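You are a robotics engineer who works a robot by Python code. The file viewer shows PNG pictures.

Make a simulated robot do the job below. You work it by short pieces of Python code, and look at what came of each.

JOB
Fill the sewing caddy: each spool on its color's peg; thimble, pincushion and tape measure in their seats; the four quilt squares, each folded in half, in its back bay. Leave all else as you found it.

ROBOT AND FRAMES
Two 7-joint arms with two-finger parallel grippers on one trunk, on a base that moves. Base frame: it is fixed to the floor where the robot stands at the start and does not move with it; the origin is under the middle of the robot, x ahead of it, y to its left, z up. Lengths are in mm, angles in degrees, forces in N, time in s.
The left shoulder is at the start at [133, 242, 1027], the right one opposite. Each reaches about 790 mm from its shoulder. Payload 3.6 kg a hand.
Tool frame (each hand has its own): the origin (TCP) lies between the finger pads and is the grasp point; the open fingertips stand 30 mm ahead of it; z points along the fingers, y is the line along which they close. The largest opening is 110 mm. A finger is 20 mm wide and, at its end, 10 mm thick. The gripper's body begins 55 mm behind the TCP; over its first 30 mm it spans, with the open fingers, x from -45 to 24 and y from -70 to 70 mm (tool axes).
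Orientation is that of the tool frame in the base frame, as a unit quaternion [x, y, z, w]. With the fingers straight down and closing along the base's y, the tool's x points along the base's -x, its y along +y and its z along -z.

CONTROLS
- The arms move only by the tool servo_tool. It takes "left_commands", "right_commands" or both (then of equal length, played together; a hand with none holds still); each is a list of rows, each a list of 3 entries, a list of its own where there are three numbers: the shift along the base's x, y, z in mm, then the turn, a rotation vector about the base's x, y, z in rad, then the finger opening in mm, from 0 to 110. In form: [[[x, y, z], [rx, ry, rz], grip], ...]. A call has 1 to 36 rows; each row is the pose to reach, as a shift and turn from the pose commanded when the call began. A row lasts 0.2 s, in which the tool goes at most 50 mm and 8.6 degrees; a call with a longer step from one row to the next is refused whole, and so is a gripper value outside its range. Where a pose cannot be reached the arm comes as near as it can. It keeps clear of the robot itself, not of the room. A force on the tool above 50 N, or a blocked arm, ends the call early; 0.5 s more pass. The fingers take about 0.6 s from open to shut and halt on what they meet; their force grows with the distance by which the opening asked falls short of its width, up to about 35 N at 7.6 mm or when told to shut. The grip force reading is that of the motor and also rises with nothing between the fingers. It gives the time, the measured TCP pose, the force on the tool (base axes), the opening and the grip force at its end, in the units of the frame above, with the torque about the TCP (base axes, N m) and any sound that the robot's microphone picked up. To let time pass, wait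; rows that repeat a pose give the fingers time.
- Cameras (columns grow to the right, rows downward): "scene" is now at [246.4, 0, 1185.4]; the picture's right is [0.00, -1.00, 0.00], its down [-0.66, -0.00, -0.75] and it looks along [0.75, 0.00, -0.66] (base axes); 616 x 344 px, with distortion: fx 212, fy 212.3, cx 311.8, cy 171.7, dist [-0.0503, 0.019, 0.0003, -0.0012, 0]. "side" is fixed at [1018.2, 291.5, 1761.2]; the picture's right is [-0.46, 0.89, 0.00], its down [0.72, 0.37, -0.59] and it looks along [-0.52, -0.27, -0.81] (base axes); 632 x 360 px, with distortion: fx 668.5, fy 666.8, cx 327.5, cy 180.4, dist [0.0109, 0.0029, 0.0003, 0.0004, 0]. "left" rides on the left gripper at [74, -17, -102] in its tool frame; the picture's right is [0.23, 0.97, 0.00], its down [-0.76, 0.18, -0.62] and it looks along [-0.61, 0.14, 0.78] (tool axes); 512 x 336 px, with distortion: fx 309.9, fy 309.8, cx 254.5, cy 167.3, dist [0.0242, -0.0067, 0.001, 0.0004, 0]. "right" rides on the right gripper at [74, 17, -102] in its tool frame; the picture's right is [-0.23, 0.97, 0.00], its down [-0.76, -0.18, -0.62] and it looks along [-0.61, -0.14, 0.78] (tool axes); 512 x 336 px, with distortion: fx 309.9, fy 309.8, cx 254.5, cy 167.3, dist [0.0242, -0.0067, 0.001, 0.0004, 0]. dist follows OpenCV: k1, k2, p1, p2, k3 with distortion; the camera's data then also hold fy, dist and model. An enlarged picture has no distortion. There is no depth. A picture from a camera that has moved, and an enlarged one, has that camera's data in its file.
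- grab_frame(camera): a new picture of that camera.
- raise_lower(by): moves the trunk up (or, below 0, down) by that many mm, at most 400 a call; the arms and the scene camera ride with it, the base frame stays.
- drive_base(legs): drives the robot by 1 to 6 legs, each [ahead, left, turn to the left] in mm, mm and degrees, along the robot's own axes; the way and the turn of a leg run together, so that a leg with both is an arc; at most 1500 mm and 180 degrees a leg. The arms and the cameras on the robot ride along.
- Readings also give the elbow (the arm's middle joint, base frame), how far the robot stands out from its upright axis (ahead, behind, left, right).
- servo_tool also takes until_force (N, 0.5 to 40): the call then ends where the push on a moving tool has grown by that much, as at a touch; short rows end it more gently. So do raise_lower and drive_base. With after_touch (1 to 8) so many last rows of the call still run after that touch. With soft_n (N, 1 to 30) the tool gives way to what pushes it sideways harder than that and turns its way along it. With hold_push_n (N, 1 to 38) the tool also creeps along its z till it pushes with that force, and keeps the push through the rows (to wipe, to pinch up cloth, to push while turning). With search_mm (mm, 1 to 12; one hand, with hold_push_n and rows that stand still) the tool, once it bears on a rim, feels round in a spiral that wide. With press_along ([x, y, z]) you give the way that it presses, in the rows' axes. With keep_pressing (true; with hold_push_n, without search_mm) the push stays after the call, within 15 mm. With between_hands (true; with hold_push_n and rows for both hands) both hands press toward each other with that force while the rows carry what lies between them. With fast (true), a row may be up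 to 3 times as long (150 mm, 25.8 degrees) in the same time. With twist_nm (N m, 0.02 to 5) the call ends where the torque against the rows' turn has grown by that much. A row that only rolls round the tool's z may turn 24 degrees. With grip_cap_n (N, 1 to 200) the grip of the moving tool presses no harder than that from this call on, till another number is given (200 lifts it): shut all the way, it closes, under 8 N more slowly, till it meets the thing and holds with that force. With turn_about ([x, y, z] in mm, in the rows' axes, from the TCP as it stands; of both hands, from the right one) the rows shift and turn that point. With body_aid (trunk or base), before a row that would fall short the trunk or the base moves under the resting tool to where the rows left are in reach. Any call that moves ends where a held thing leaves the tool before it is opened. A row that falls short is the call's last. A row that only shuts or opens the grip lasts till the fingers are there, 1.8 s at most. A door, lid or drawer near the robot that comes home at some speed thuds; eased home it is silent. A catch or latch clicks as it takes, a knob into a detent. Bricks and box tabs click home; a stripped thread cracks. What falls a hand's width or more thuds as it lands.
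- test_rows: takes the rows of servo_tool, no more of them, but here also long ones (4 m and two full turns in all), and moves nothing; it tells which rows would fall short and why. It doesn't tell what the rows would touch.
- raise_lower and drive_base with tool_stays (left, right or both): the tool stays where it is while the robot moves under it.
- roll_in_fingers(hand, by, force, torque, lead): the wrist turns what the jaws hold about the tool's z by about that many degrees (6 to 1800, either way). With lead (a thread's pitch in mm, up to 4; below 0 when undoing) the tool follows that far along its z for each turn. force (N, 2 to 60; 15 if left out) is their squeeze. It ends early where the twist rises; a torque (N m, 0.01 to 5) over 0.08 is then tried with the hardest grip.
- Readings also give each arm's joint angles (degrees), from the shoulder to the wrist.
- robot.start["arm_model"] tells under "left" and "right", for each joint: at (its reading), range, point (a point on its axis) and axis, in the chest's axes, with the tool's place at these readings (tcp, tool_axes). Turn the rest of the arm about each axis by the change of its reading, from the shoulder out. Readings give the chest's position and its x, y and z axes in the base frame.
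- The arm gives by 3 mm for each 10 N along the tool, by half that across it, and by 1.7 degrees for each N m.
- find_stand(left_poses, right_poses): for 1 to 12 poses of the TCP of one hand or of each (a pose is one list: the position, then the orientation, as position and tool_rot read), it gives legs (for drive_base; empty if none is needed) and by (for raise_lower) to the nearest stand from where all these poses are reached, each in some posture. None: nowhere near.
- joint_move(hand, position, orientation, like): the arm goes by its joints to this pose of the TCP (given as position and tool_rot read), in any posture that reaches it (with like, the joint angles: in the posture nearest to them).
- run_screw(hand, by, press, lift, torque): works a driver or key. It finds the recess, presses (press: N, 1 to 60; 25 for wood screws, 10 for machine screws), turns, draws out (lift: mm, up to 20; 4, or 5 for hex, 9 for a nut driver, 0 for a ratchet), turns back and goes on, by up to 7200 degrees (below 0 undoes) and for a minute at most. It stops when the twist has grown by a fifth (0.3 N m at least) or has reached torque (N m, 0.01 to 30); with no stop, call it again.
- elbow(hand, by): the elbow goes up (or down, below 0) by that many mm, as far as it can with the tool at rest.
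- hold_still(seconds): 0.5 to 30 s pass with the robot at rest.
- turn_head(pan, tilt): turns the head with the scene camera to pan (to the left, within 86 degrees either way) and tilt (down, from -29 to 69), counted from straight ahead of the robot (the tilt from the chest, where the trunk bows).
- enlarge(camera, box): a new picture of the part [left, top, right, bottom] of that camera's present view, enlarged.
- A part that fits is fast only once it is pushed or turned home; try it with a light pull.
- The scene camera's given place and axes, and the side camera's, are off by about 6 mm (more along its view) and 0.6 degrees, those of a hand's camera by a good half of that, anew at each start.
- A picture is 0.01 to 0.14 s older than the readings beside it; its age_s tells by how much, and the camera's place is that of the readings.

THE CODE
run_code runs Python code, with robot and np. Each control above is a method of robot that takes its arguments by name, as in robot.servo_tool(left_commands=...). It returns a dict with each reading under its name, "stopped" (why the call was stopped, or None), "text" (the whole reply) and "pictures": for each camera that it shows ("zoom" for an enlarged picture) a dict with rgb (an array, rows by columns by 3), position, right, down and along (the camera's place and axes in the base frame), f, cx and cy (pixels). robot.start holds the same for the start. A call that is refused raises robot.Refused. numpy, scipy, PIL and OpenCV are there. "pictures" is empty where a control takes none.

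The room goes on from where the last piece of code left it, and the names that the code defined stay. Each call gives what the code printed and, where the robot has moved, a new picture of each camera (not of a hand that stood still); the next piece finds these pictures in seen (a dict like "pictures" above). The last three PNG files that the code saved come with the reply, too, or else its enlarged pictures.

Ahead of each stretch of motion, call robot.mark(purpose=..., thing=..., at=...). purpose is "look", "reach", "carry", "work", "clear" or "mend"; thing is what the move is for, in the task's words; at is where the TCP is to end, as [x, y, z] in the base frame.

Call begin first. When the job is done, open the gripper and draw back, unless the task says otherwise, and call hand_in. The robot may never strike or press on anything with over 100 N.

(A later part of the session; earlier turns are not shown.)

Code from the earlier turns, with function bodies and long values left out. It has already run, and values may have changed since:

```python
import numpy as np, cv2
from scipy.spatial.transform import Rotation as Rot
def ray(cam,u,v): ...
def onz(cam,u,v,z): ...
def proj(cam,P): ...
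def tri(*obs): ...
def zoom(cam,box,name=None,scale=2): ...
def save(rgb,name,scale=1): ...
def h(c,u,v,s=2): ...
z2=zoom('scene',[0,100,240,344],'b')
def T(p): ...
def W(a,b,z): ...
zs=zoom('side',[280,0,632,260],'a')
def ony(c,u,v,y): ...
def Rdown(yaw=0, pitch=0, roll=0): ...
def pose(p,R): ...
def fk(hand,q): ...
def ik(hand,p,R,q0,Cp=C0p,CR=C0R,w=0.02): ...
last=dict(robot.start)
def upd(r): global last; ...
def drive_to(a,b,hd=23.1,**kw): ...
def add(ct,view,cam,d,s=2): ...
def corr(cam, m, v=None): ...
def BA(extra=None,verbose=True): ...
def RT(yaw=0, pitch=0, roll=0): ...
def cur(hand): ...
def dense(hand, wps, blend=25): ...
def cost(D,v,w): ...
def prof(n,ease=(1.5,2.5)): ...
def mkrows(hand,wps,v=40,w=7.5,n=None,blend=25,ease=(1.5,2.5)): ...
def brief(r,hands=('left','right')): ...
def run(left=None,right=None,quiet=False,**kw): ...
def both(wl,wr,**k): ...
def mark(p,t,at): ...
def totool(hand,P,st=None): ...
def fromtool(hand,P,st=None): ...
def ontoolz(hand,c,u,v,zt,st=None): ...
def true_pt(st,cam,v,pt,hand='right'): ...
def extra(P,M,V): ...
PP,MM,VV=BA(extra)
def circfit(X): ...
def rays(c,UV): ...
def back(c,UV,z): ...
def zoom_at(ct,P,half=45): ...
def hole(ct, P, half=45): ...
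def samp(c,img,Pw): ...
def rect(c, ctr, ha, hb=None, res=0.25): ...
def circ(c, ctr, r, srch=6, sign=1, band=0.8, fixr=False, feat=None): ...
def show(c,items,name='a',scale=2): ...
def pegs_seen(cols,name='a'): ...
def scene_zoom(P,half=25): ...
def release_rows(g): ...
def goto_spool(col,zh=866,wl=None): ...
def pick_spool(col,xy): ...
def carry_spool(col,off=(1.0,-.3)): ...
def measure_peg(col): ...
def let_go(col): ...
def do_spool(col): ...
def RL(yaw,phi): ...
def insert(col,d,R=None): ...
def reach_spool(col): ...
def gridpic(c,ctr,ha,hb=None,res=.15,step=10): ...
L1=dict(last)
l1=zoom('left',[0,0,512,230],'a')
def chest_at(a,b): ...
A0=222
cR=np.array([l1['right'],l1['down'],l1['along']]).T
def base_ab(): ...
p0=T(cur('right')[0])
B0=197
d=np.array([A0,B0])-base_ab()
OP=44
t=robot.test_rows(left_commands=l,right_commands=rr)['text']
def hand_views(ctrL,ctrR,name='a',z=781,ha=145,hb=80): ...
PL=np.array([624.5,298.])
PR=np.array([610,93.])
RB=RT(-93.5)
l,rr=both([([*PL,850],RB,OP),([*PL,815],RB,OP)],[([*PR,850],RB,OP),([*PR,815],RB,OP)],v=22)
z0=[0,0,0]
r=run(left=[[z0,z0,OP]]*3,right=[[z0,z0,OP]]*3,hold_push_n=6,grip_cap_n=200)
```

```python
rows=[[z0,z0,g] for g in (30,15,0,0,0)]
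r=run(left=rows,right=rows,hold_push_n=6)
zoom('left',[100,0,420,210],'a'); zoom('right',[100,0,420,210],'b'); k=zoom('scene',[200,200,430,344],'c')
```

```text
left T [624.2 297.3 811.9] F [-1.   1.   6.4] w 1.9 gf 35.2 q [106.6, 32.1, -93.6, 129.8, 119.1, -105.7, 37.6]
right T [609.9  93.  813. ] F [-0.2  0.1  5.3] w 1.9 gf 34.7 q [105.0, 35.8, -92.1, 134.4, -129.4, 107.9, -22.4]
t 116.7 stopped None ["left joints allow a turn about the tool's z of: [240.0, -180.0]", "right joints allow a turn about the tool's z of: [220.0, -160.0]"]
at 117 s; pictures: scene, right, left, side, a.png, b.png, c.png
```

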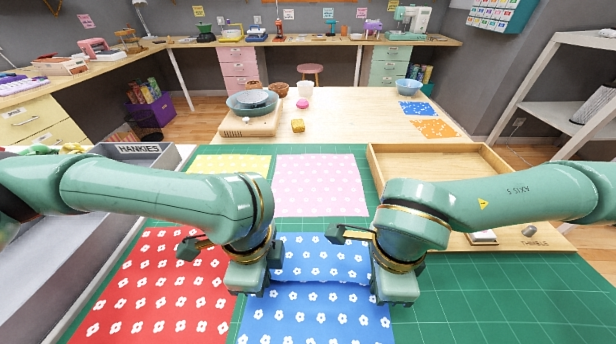

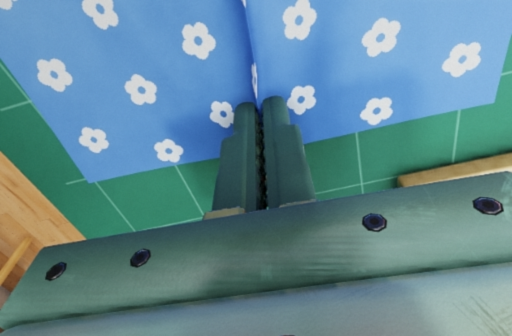

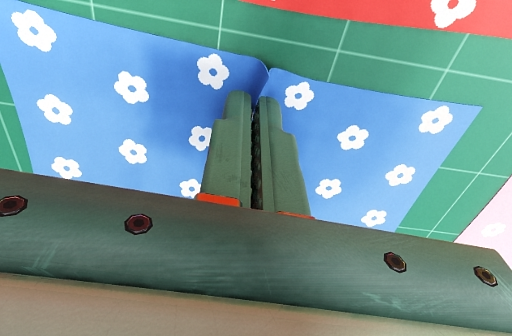

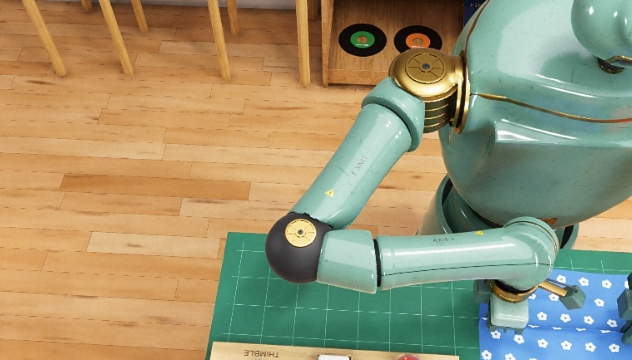

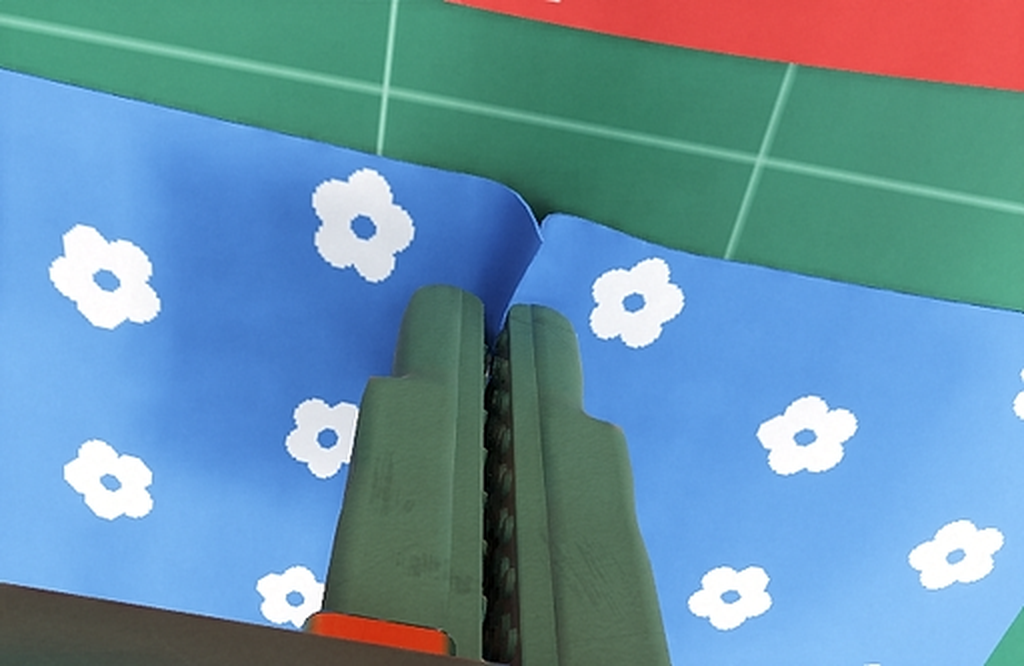

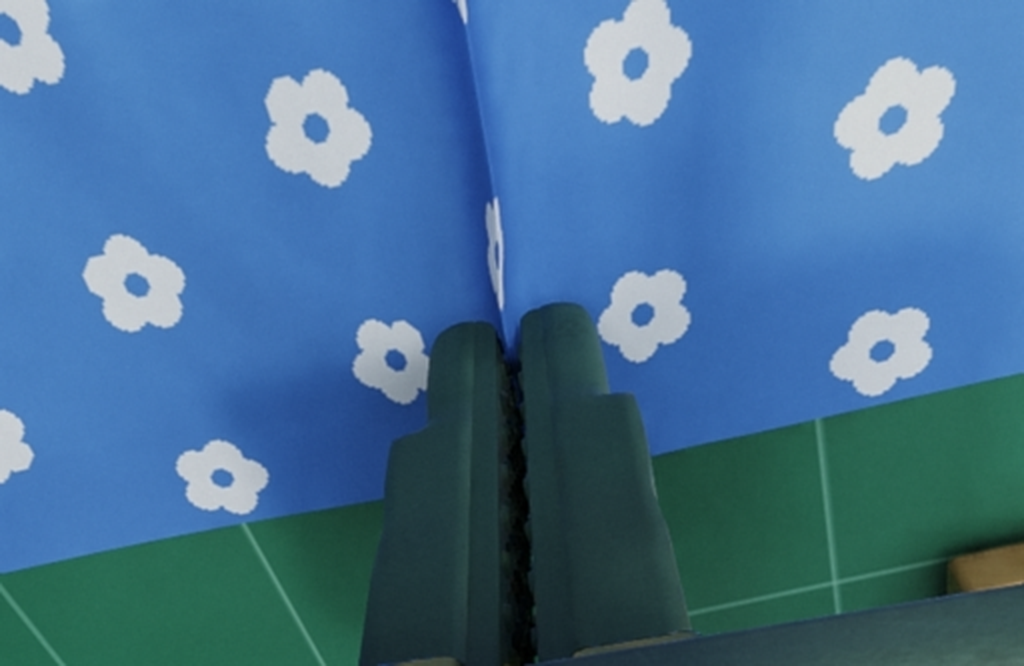

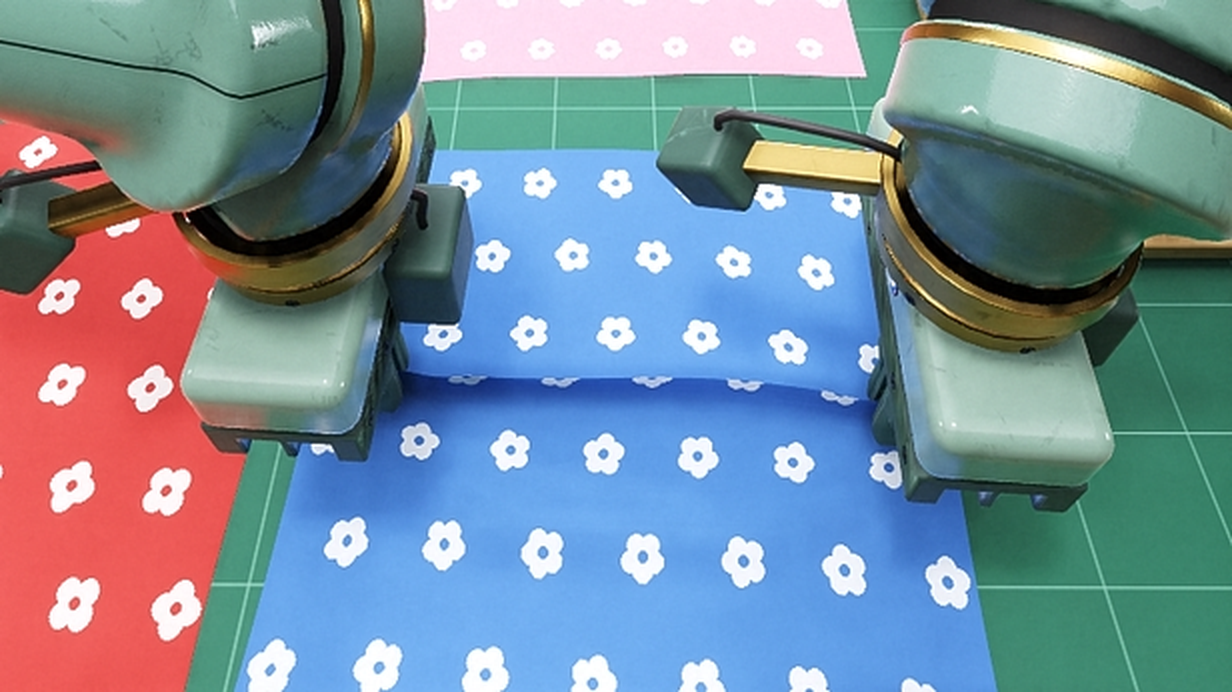

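```python
def tcp_for(tip,pitch): return np.array(tip,float)+30*np.array([-np.sin(np.radians(pitch)),0,np.cos(np.radians(pitch))])
def pair_path(pts,span,dz=(-0.5,0.5)):
    # pts: (fingertip a, b of the middle, fingertip z, pitch, yaw offset, grip)
    wl=[];wr=[]
    for a,b,z,pit,yw,g in pts:
        u=np.array([-np.sin(np.radians(yw)),np.cos(np.radians(yw)),0])*span/2; R=RT(-90+yw,pit)
        wl.append((tcp_for(np.array([a,b,z+dz[0]])+u,pit),R,g)); wr.append((tcp_for(np.array([a,b,z+dz[1]])-u,pit),R,g))
    return wl,wr
def pair_state():
    pl=T(cur('left')[0]);pr=T(cur('right')[0]); d=pl-pr
    return (pl+pr)/2,np.hypot(*d[:2]),np.degrees(np.arctan2(-d[0],d[1]))
def pair_rows(wl,wr,v=30,w=6,blend=30,ease=(2,3),n=None):
    # both hands share one time law, so that their distance stays
    Dl,pl=dense('left',wl,blend); Dr,pr=dense('right',wr,blend); c=(cost(Dl,v,w)+cost(Dr,v,w))/2
    if n is None:
        n=1
        while prof(n,ease).sum()<c[-1]: n+=1
    s=np.cumsum(prof(n,ease)); s=s/s[-1]*c[-1]; out=[]
    for D,p0 in((Dl,pl),(Dr,pr)):
        Y=np.stack([np.interp(s,c,D[:,j]) for j in range(7)],1)
        out.append([[[float(x) for x in W(*y[:3])-p0],[float(x) for x in y[3:6]],float(np.clip(y[6],0,110))] for y in Y])
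    return out
def go_pair(pts,span,test=True,quiet=False,kw={},**k):
    l,rr=pair_rows(*pair_path(pts,span),**k)
    if test:
        t=robot.test_rows(left_commands=l,right_commands=rr)['text']; assert 'short' not in t,t
    return run(left=l,right=rr,quiet=quiet,**kw)
mid,span,yw=pair_state(); print(mid,span,yw); SPAN=span
bb=base_ab()[1]
mark('work','blue quilt square',[900,bb-span/2,980])
go_pair([(mid[0],mid[1],935,0,yw,0),(900,bb,952,15,0,0)],SPAN,v=28,blend=45)
k=zoom('scene',[200,90,430,260],'a'); k=zoom('left',[0,0,512,230],'b')
```

```text
[617.  195.2 812.5] 204.86571211405774 -4.0105739810931516
left T [892.8 303.6 978. ] F [-0.4 -0.4 -0.1] w 1.9 gf 34.7 q [118.0, 16.9, -79.7, 69.3, 122.3, -119.0, 1.6]
right T [892.7  97.8 979.3] F [-0.2  0.3  0.3] w 1.9 gf 35.2 q [126.1, 18.5, -93.7, 70.0, -120.6, 107.2, -72.6]
t 120.8 stopped None ["left joints allow a turn about the tool's z of: [190.0, -200.0]", "right joints allow a turn about the tool's z of: [260.0, -100.0]"]
at 121 s; pictures: scene, right, left, side, a.png, b.png
```

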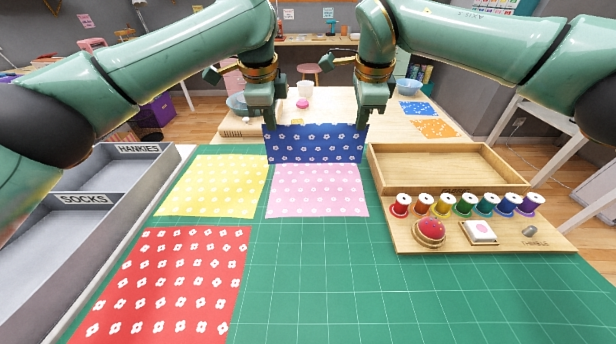

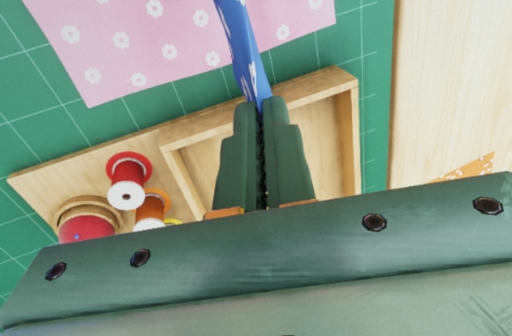

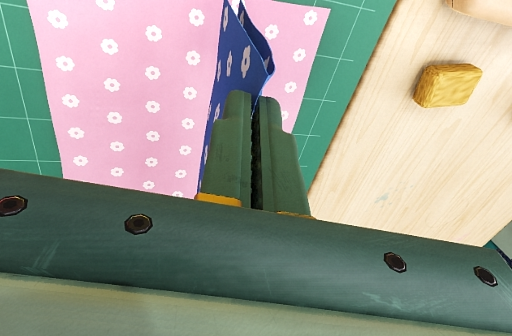

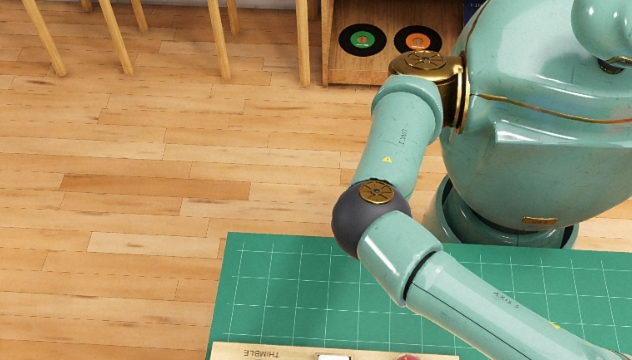

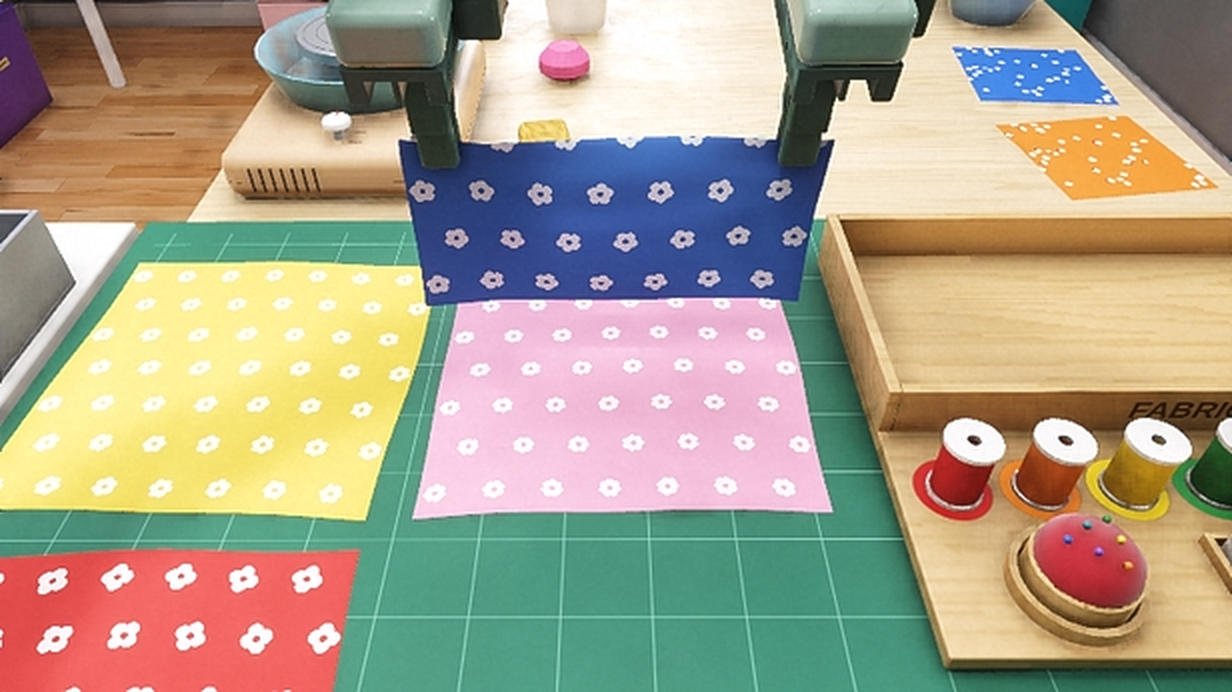

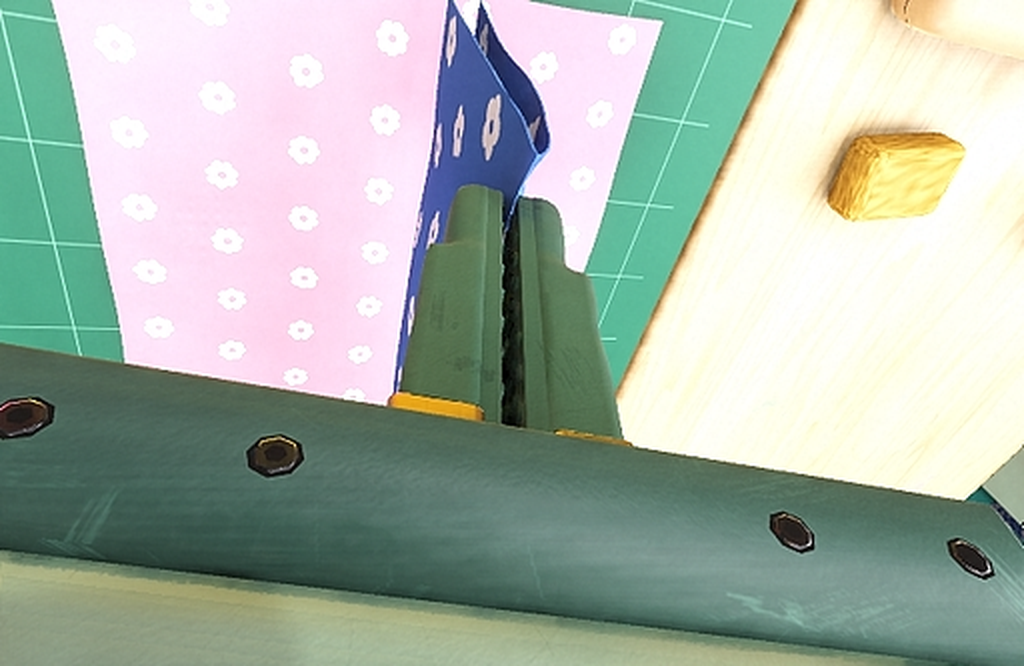

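```python
def ona(c,u,v,a):
    o,d=ray(c,u,v); o=T(o); d=T(d); return o+d*(a-o[0])/d[0]
k=corr(robot.enlarge(camera='scene',box=[200,90,430,260])['pictures']['zoom'],MM['scene'])
print([ona(*h(k,u,v),903) for u,v in[(427,305),(797,299),(399,141),(834,140)]])
cz2=corr(z2,MM['scene']); print('leg foot',[T(onz(*h(cz2,u,v),0)) for u,v in[(928,588),(938,593),(952,586)]])
cz=corr(zs,MM['side'])
for uv,z in[((286,610),70),((286,610),120),((322,530),200),((775,600),200),((322,530),260),((775,600),260)]:
    p=onz(*h(cz,*uv),z); print(uv,p,np.hypot(*p[:2]))
print(last['stands out'])
```

```text
[array([903. , 327. , 830.7]), array([903. ,  79.1, 834.3]), array([903. , 325.2, 953.3]), array([903. ,  74.6, 952. ])]
leg foot [array([ 493.3, -292.7,    0. ]), array([ 479.6, -305.5,    0. ]), array([ 479.4, -333.1,    0. ])]
(286, 610) [ 113.  -266.7   70. ] 289.6803516579115
(286, 610) [ 139.9 -250.1  120. ] 286.5640382597398
(322, 530) [  80.4 -236.1  200. ] 249.36956086616613
(775, 600) [-45.9 210.  200. ] 214.92040889067997
(322, 530) [ 116.6 -215.6  260. ] 245.12404415601415
(775, 600) [ -4.8 213.2 260. ] 213.25742796004715
[710.0, 320.0, 380.0, 380.0]
at 121 s; pictures: 184_zoom.png
```

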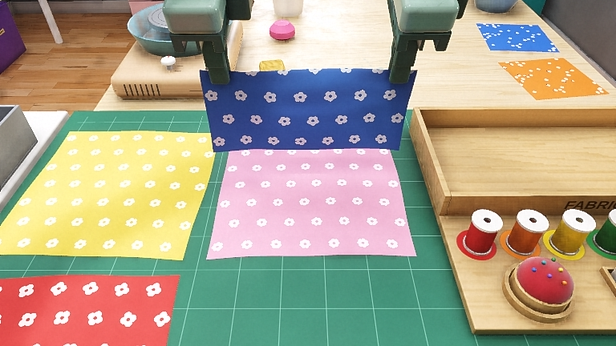

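```python
mark('carry','blue quilt square',[974,-150-SPAN/2,996])
go_pair([(985,bb,968,22,0,0)],SPAN,v=28)
r=drive_to(A0,-150); brief(r); print(base_ab(),r['robot x, y, heading'])
k=corr(robot.enlarge(camera='scene',box=[200,90,430,260])['pictures']['zoom'],MM['scene']); save(k['rgb'],'a',2); zoom('left',[0,0,512,230],'b');
```

```text
left T [973.5 302.9 995.3] F [-0.5 -0.3 -0.2] w 1.9 gf 35.1 q [118.1, 4.5, -74.8, 40.5, 106.2, -108.9, -20.5]
right T [973.   98.2 996.1] F [-0.1  0.6  0.2] w 1.9 gf 34.9 q [124.8, 6.8, -94.1, 42.5, -121.0, 99.2, -84.2]
t 122.8 stopped None ["left joints allow a turn about the tool's z of: [150.0, -200.0]", "right joints allow a turn about the tool's z of: [270.0, -90.0]"]
left T [974.  -59.4 995.3] F [-0.3 -0.1  0.2] w 1.9 gf 35.2 q [118.1, 4.6, -74.8, 40.6, 106.3, -108.9, -20.4]
right T [ 972.1 -264.2  996.3] F [0.3 0.2 0.1] w 1.9 gf 35.1 q [124.8, 6.6, -94.1, 42.1, -121.0, 99.2, -84.4]
t 125.3 stopped None []
[ 226.8 -150.9] [267.8, -49.8, 22.4]
at 126 s; pictures: scene, right, left, side, a.png, b.png
```

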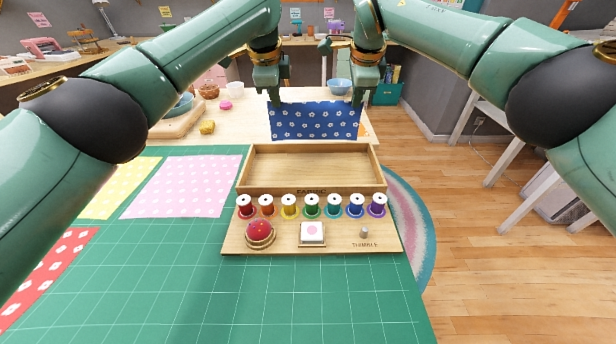

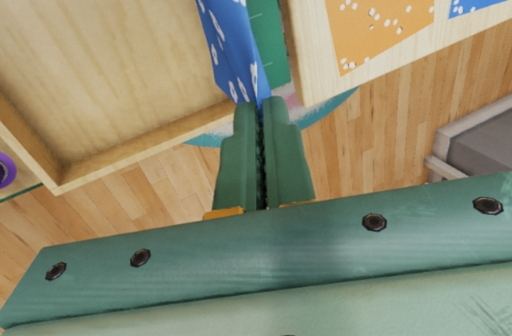

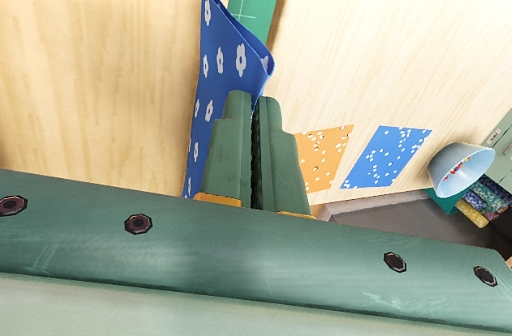

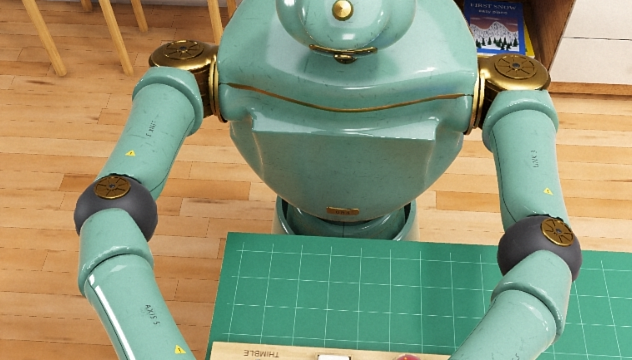

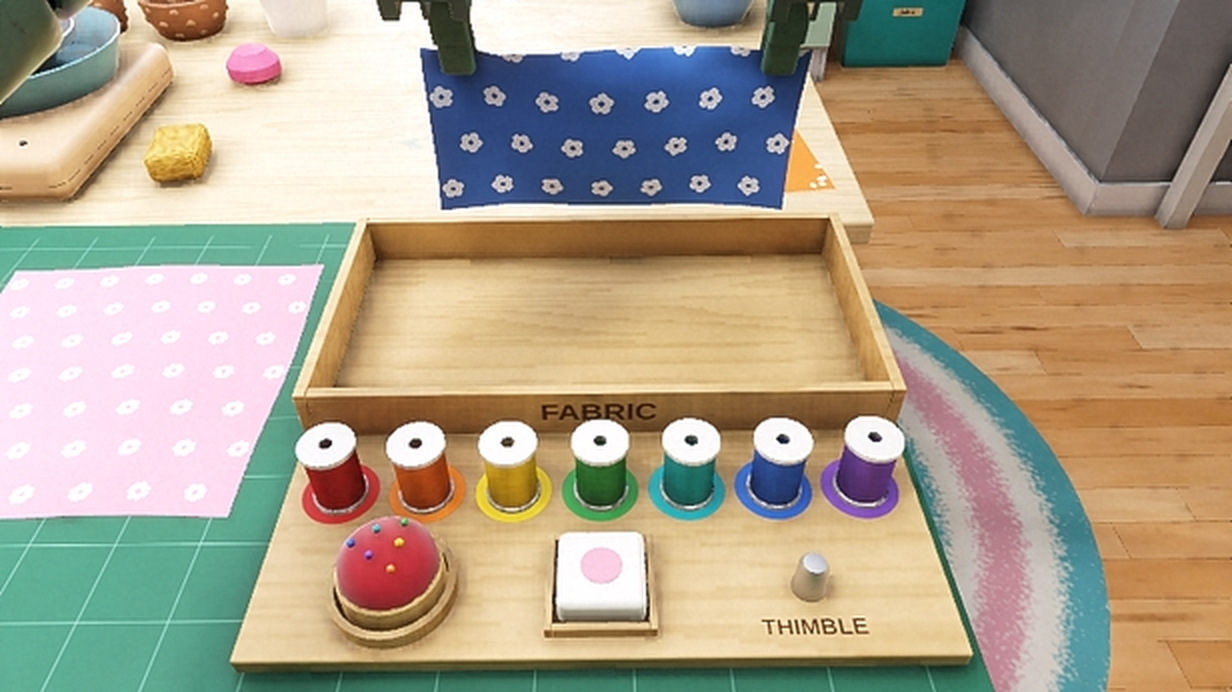

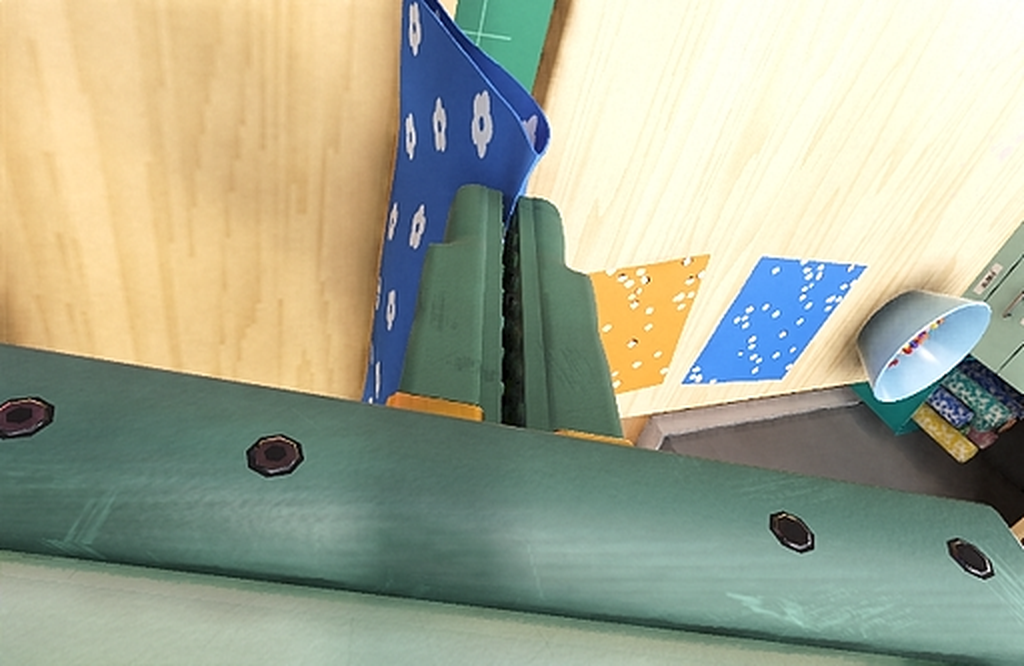

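```python
print('spools',[T(onz(*h(k,u,v),836.3)) for u,v in[(325,443),(599,440),(874,437)]])
print('bay top corners',[T(onz(*h(k,u,v),826.5)) for u,v in[(293,398),(906,391),(360,217),(838,213)]])
print([ona(*h(k,u,v),990) for u,v in[(441,209),(782,209),(420,49),(812,49)]])
cl=corr(robot.grab_frame(camera='left')['pictures']['left'],MM['left'])
print('hem seen by left cam',[T(onz(cl,u,v,853)) for u,v in[(201,10),(198,100),(184,195)]])
cr=corr(robot.grab_frame(camera='right')['pictures']['right'],MM['right'])
print('hem seen by right cam',[T(onz(cr,u,v,853)) for u,v in[(196,2),(215,85)]])
```

```text
spools [array([777.3,   2.4, 836.3]), array([ 777.1, -150. ,  836.3]), array([ 776.8, -302.8,  836.3])]
bay top corners [array([822.2,  34.7, 826.5]), array([ 821.9, -335.2,  826.5]), array([1017.9,   34.8,  826.5]), array([1015.2, -336. ,  826.5])]
[array([990. , -35.3, 851. ]), array([ 990. , -285.7,  847.3]), array([990. , -38.3, 971.6]), array([ 990. , -289.1,  968.4])]
hem seen by left cam [array([990. , -46.5, 853. ]), array([ 996. , -116.3,  853. ]), array([ 994.2, -229.2,  853. ])]
hem seen by right cam [array([ 991.2, -225.7,  853. ]), array([ 984.6, -285.8,  853. ])]
at 126 s; pictures: none, as the robot has not moved
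```

```python
def lay(span,zf,bc=-150,da=0):
    pts=[(986+da,bc,zf+124,22,0,0),(958+da,bc,zf+103,22,0,0),(921+da,bc,zf+73,22,0,0),(887+da,bc,zf+37,21,0,0),(870+da,bc,zf+10,20,0,0)]
    return go_pair(pts,span,v=17,blend=15,ease=(2,3))
mark('carry','blue quilt square',[860,-150-SPAN/2,831])
r=lay(SPAN,793)
k=zoom('scene',[220,120,410,230],'a'); zoom('left',[0,0,512,230],'b'); zoom('right',[0,0,512,230],'c');
```

```text
left T [859.2 -47.2 830.7] F [-0.3 -0.3  0.1] w 1.9 gf 34.8 q [101.1, 26.8, -83.1, 92.3, 97.6, -103.3, 8.1]
right T [ 859.7 -251.9  831.8] F [0.2 0.4 0.2] w 1.9 gf 34.8 q [111.8, 24.4, -97.8, 90.5, -132.7, 90.5, -48.0]
t 129.0 stopped None ["left joints allow a turn about the tool's z of: [180.0, -160.0]", "right joints allow a turn about the tool's z of: [240.0, -130.0]"]
at 129 s; pictures: scene, right, left, side, a.png, b.png, c.png
```

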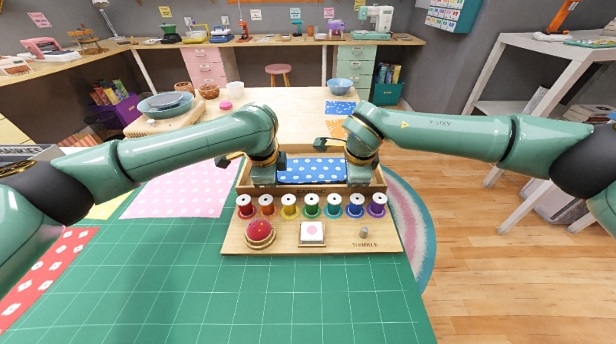

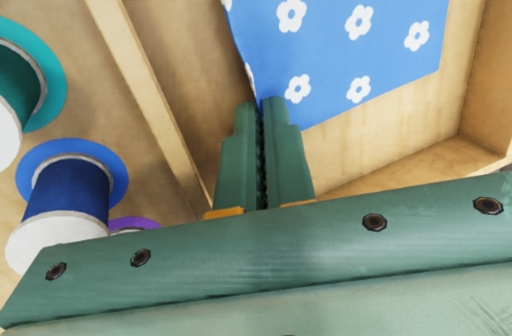

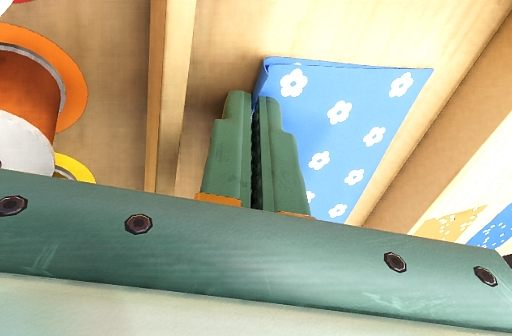

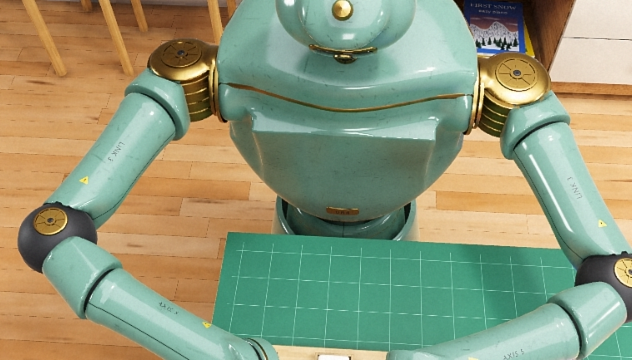

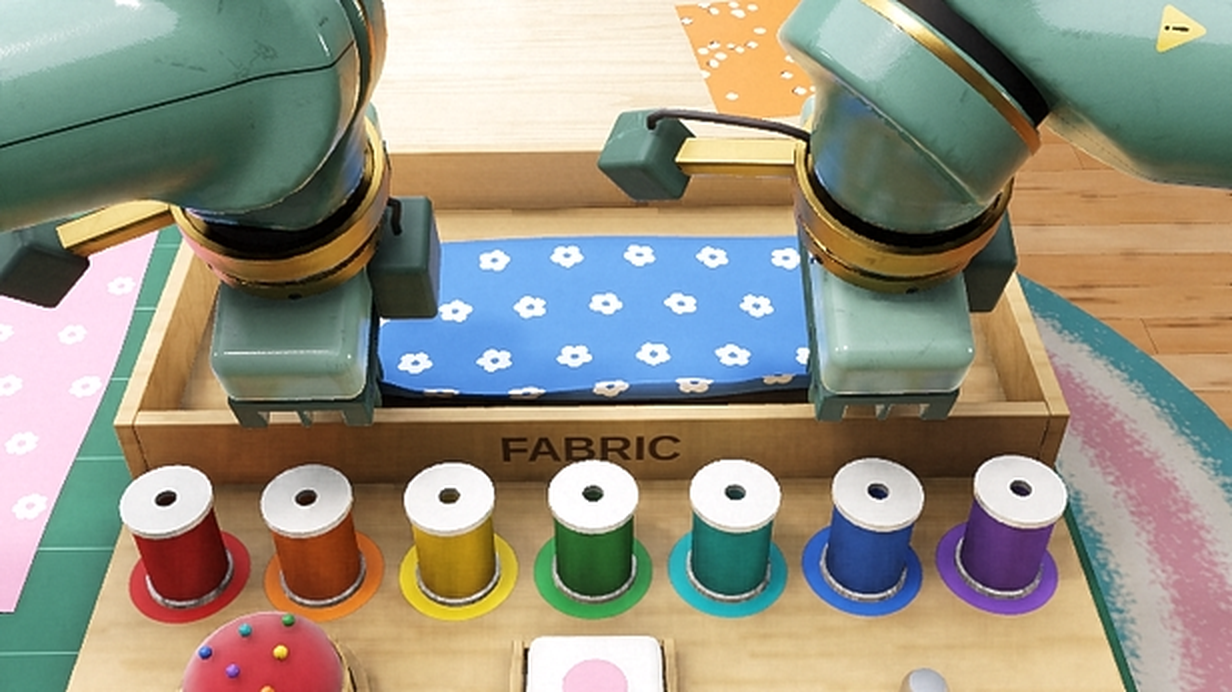

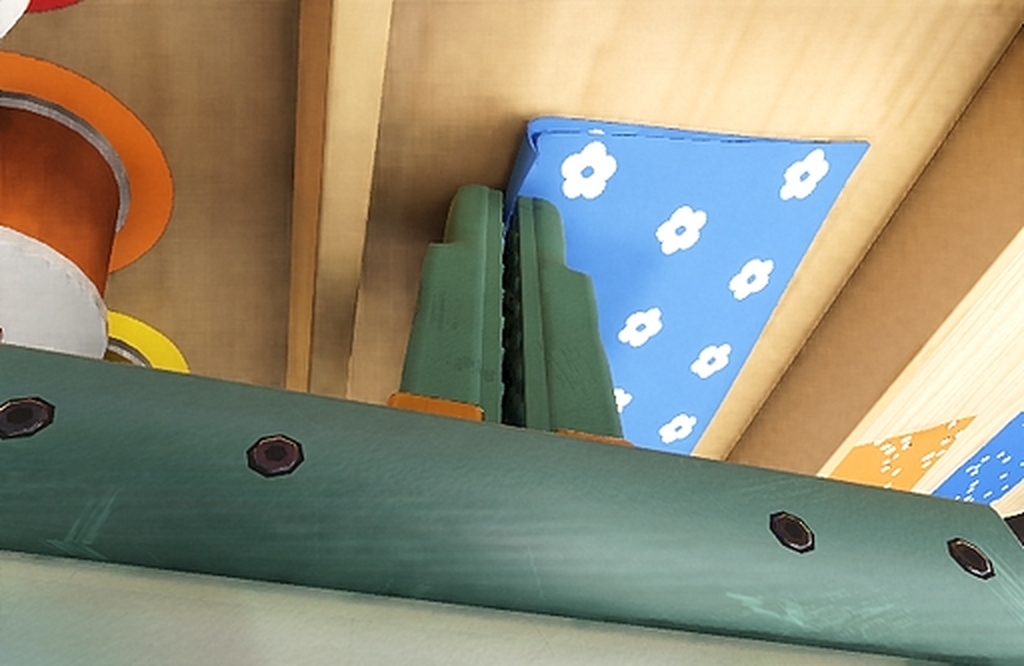

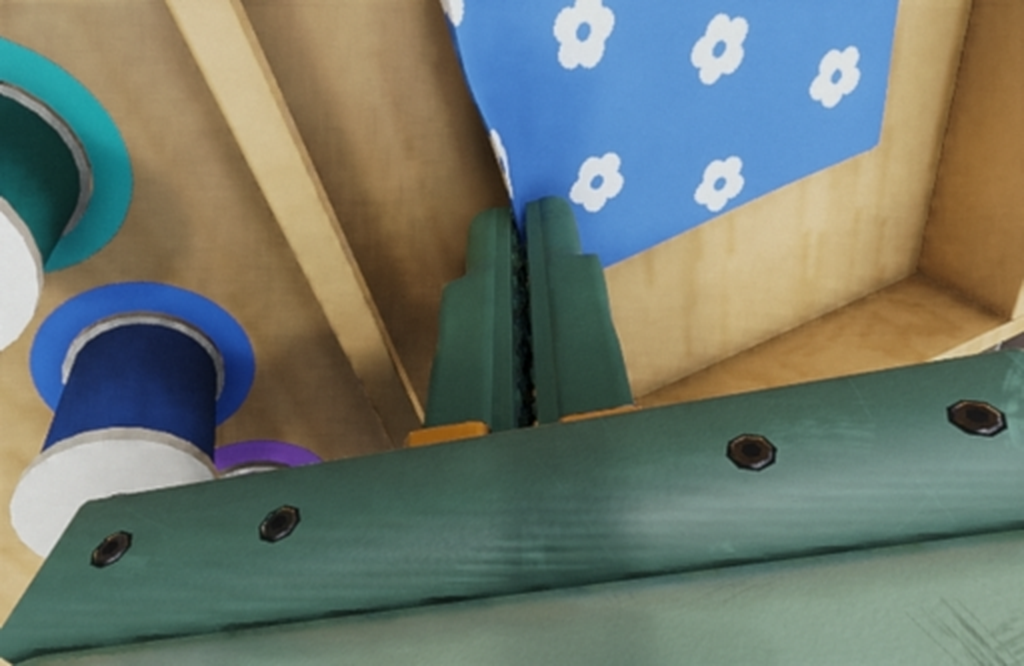

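```python
def release_and_lift(span,zf,anext,what,bc=-150,da=0,span2=None,yw2=0):
    mark('clear',what,[anext,bc-span/2,895])
    run(left=[[z0,z0,16]],right=[[z0,z0,16]],quiet=True)
    wl,wr=pair_path([(859+da,bc,zf+23,20,0,16),(853+da,bc,zf+48,18,0,18)],span)
    wl2,wr2=pair_path([(anext,bc,868,0,yw2,OP)],span2 or span)
    l,rr=pair_rows(wl+wl2,wr+wr2,v=18,blend=10)
    return run(left=l,right=rr)
r=release_and_lift(SPAN,793,880,'blue quilt square')
k=corr(robot.enlarge(camera='scene',box=[220,120,410,230])['pictures']['zoom'],MM['scene']); save(k['rgb'],'a',2); zoom('left',[0,0,512,230],'b'); zoom('right',[0,0,512,230],'c');
```

```text
left T [879.7 -48.4 897.8] F [-0.4  0.1  0. ] w 42.9 gf 0.1 q [111.5, 15.5, -83.0, 62.5, 130.8, -121.7, -0.8]
right T [ 879.5 -252.1  898.5] F [-0.3  0.4  0.1] w 42.9 gf 0.0 q [119.6, 13.2, -99.0, 60.4, -112.2, 108.9, -79.3]
t 131.6 stopped None ["left joints allow a turn about the tool's z of: [190.0, -200.0]", "right joints allow a turn about the tool's z of: [270.0, -90.0]"]
at 132 s; pictures: scene, right, left, side, a.png, b.png, c.png
```

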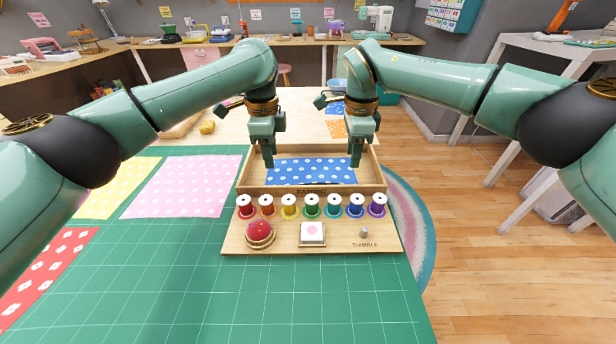

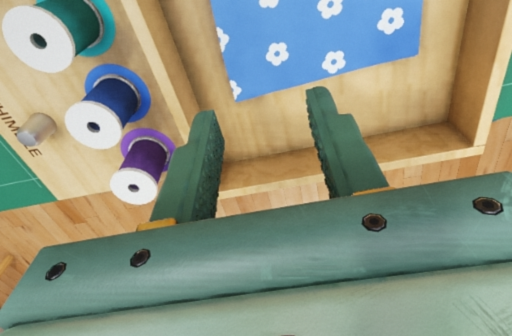

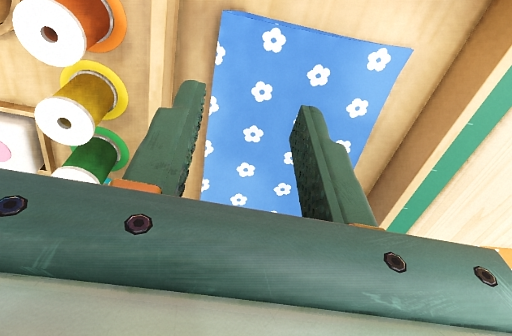

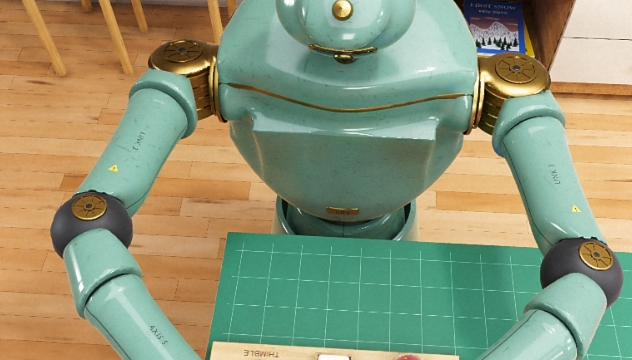

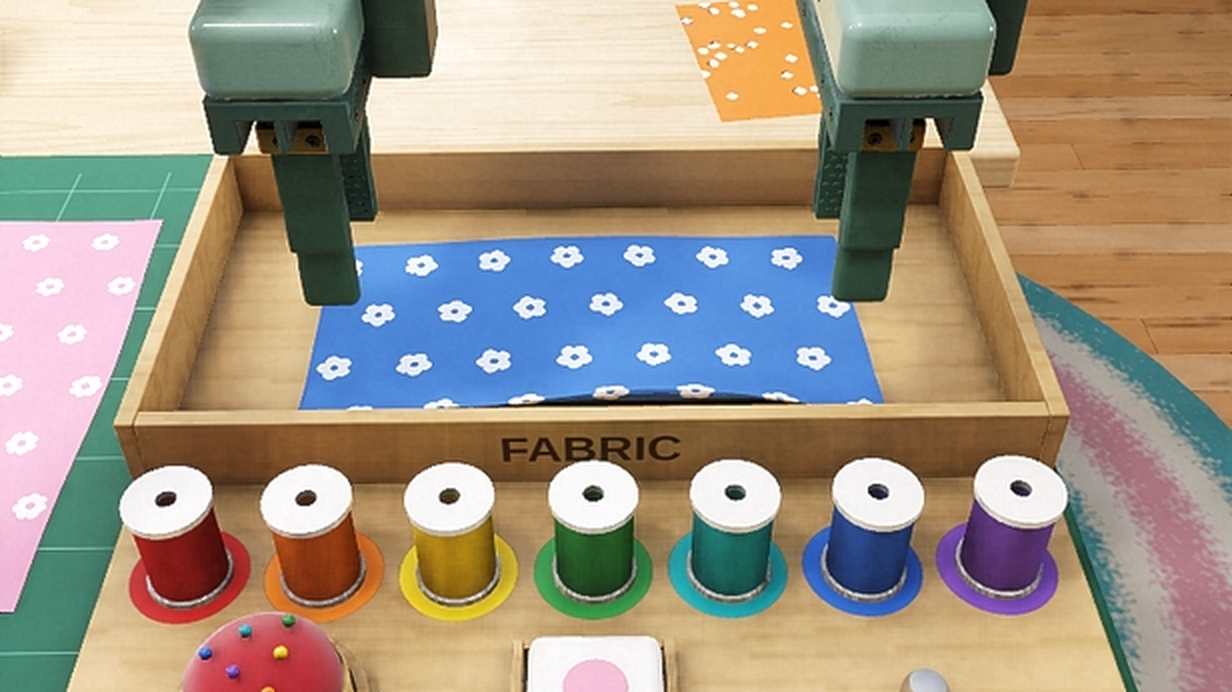

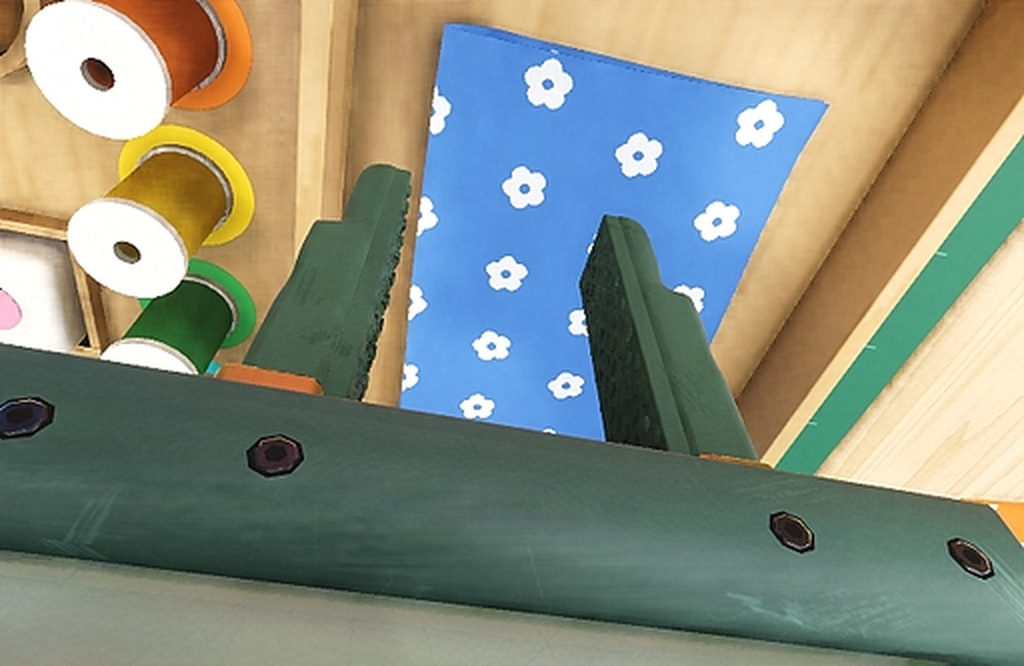

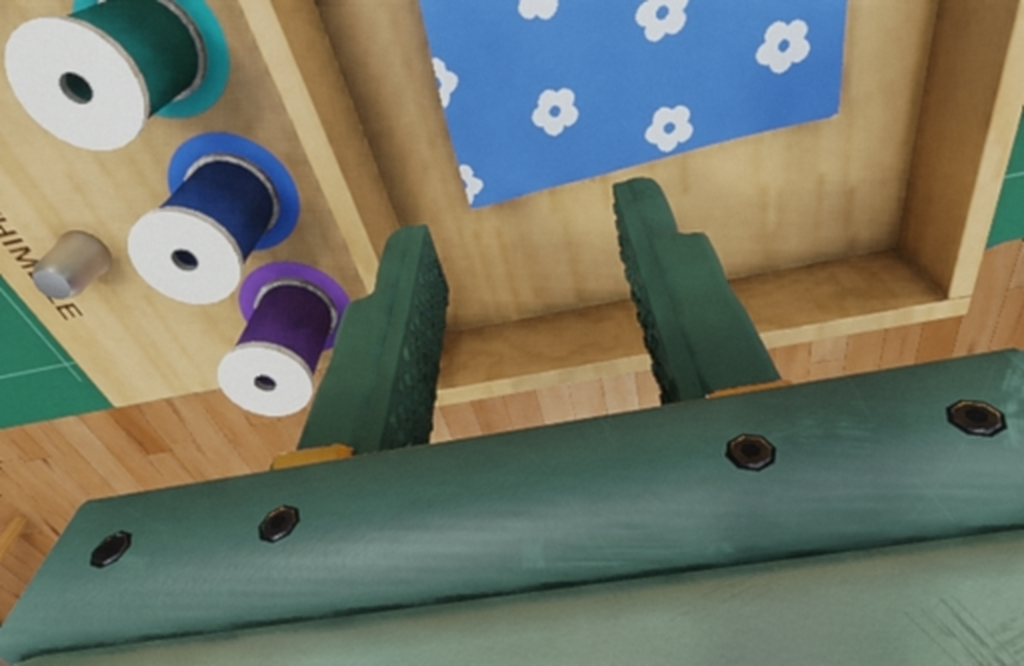

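```python
PL=np.array([891,297.]); PR=np.array([893,93.])
mark('reach','pink quilt square',[*PR,813])
r=drive_to(A0+2,190); brief(r); print(base_ab(),r['robot x, y, heading'])
hand_views(PL,PR)
k=corr(robot.enlarge(camera='scene',box=[200,120,430,260])['pictures']['zoom'],MM['scene']); save(gridpic(k,[890,195,781],150,170,res=.33,step=20),'b')
```

```text
left T [874.4 303.3 897.6] F [-0.6  0.1  0.2] w 42.9 gf 0.1 q [111.4, 15.6, -83.0, 62.7, 130.7, -121.6, -0.7]
right T [877.1  98.7 898.6] F [0.3 0.2 0.4] w 42.9 gf 0.1 q [119.6, 13.3, -99.0, 60.5, -112.3, 108.8, -79.2]
t 134.2 stopped None []
[217.7 196.2] [123.3, 265.9, 23.3]
at 134 s; pictures: scene, right, left, side, a.png, b.png
```

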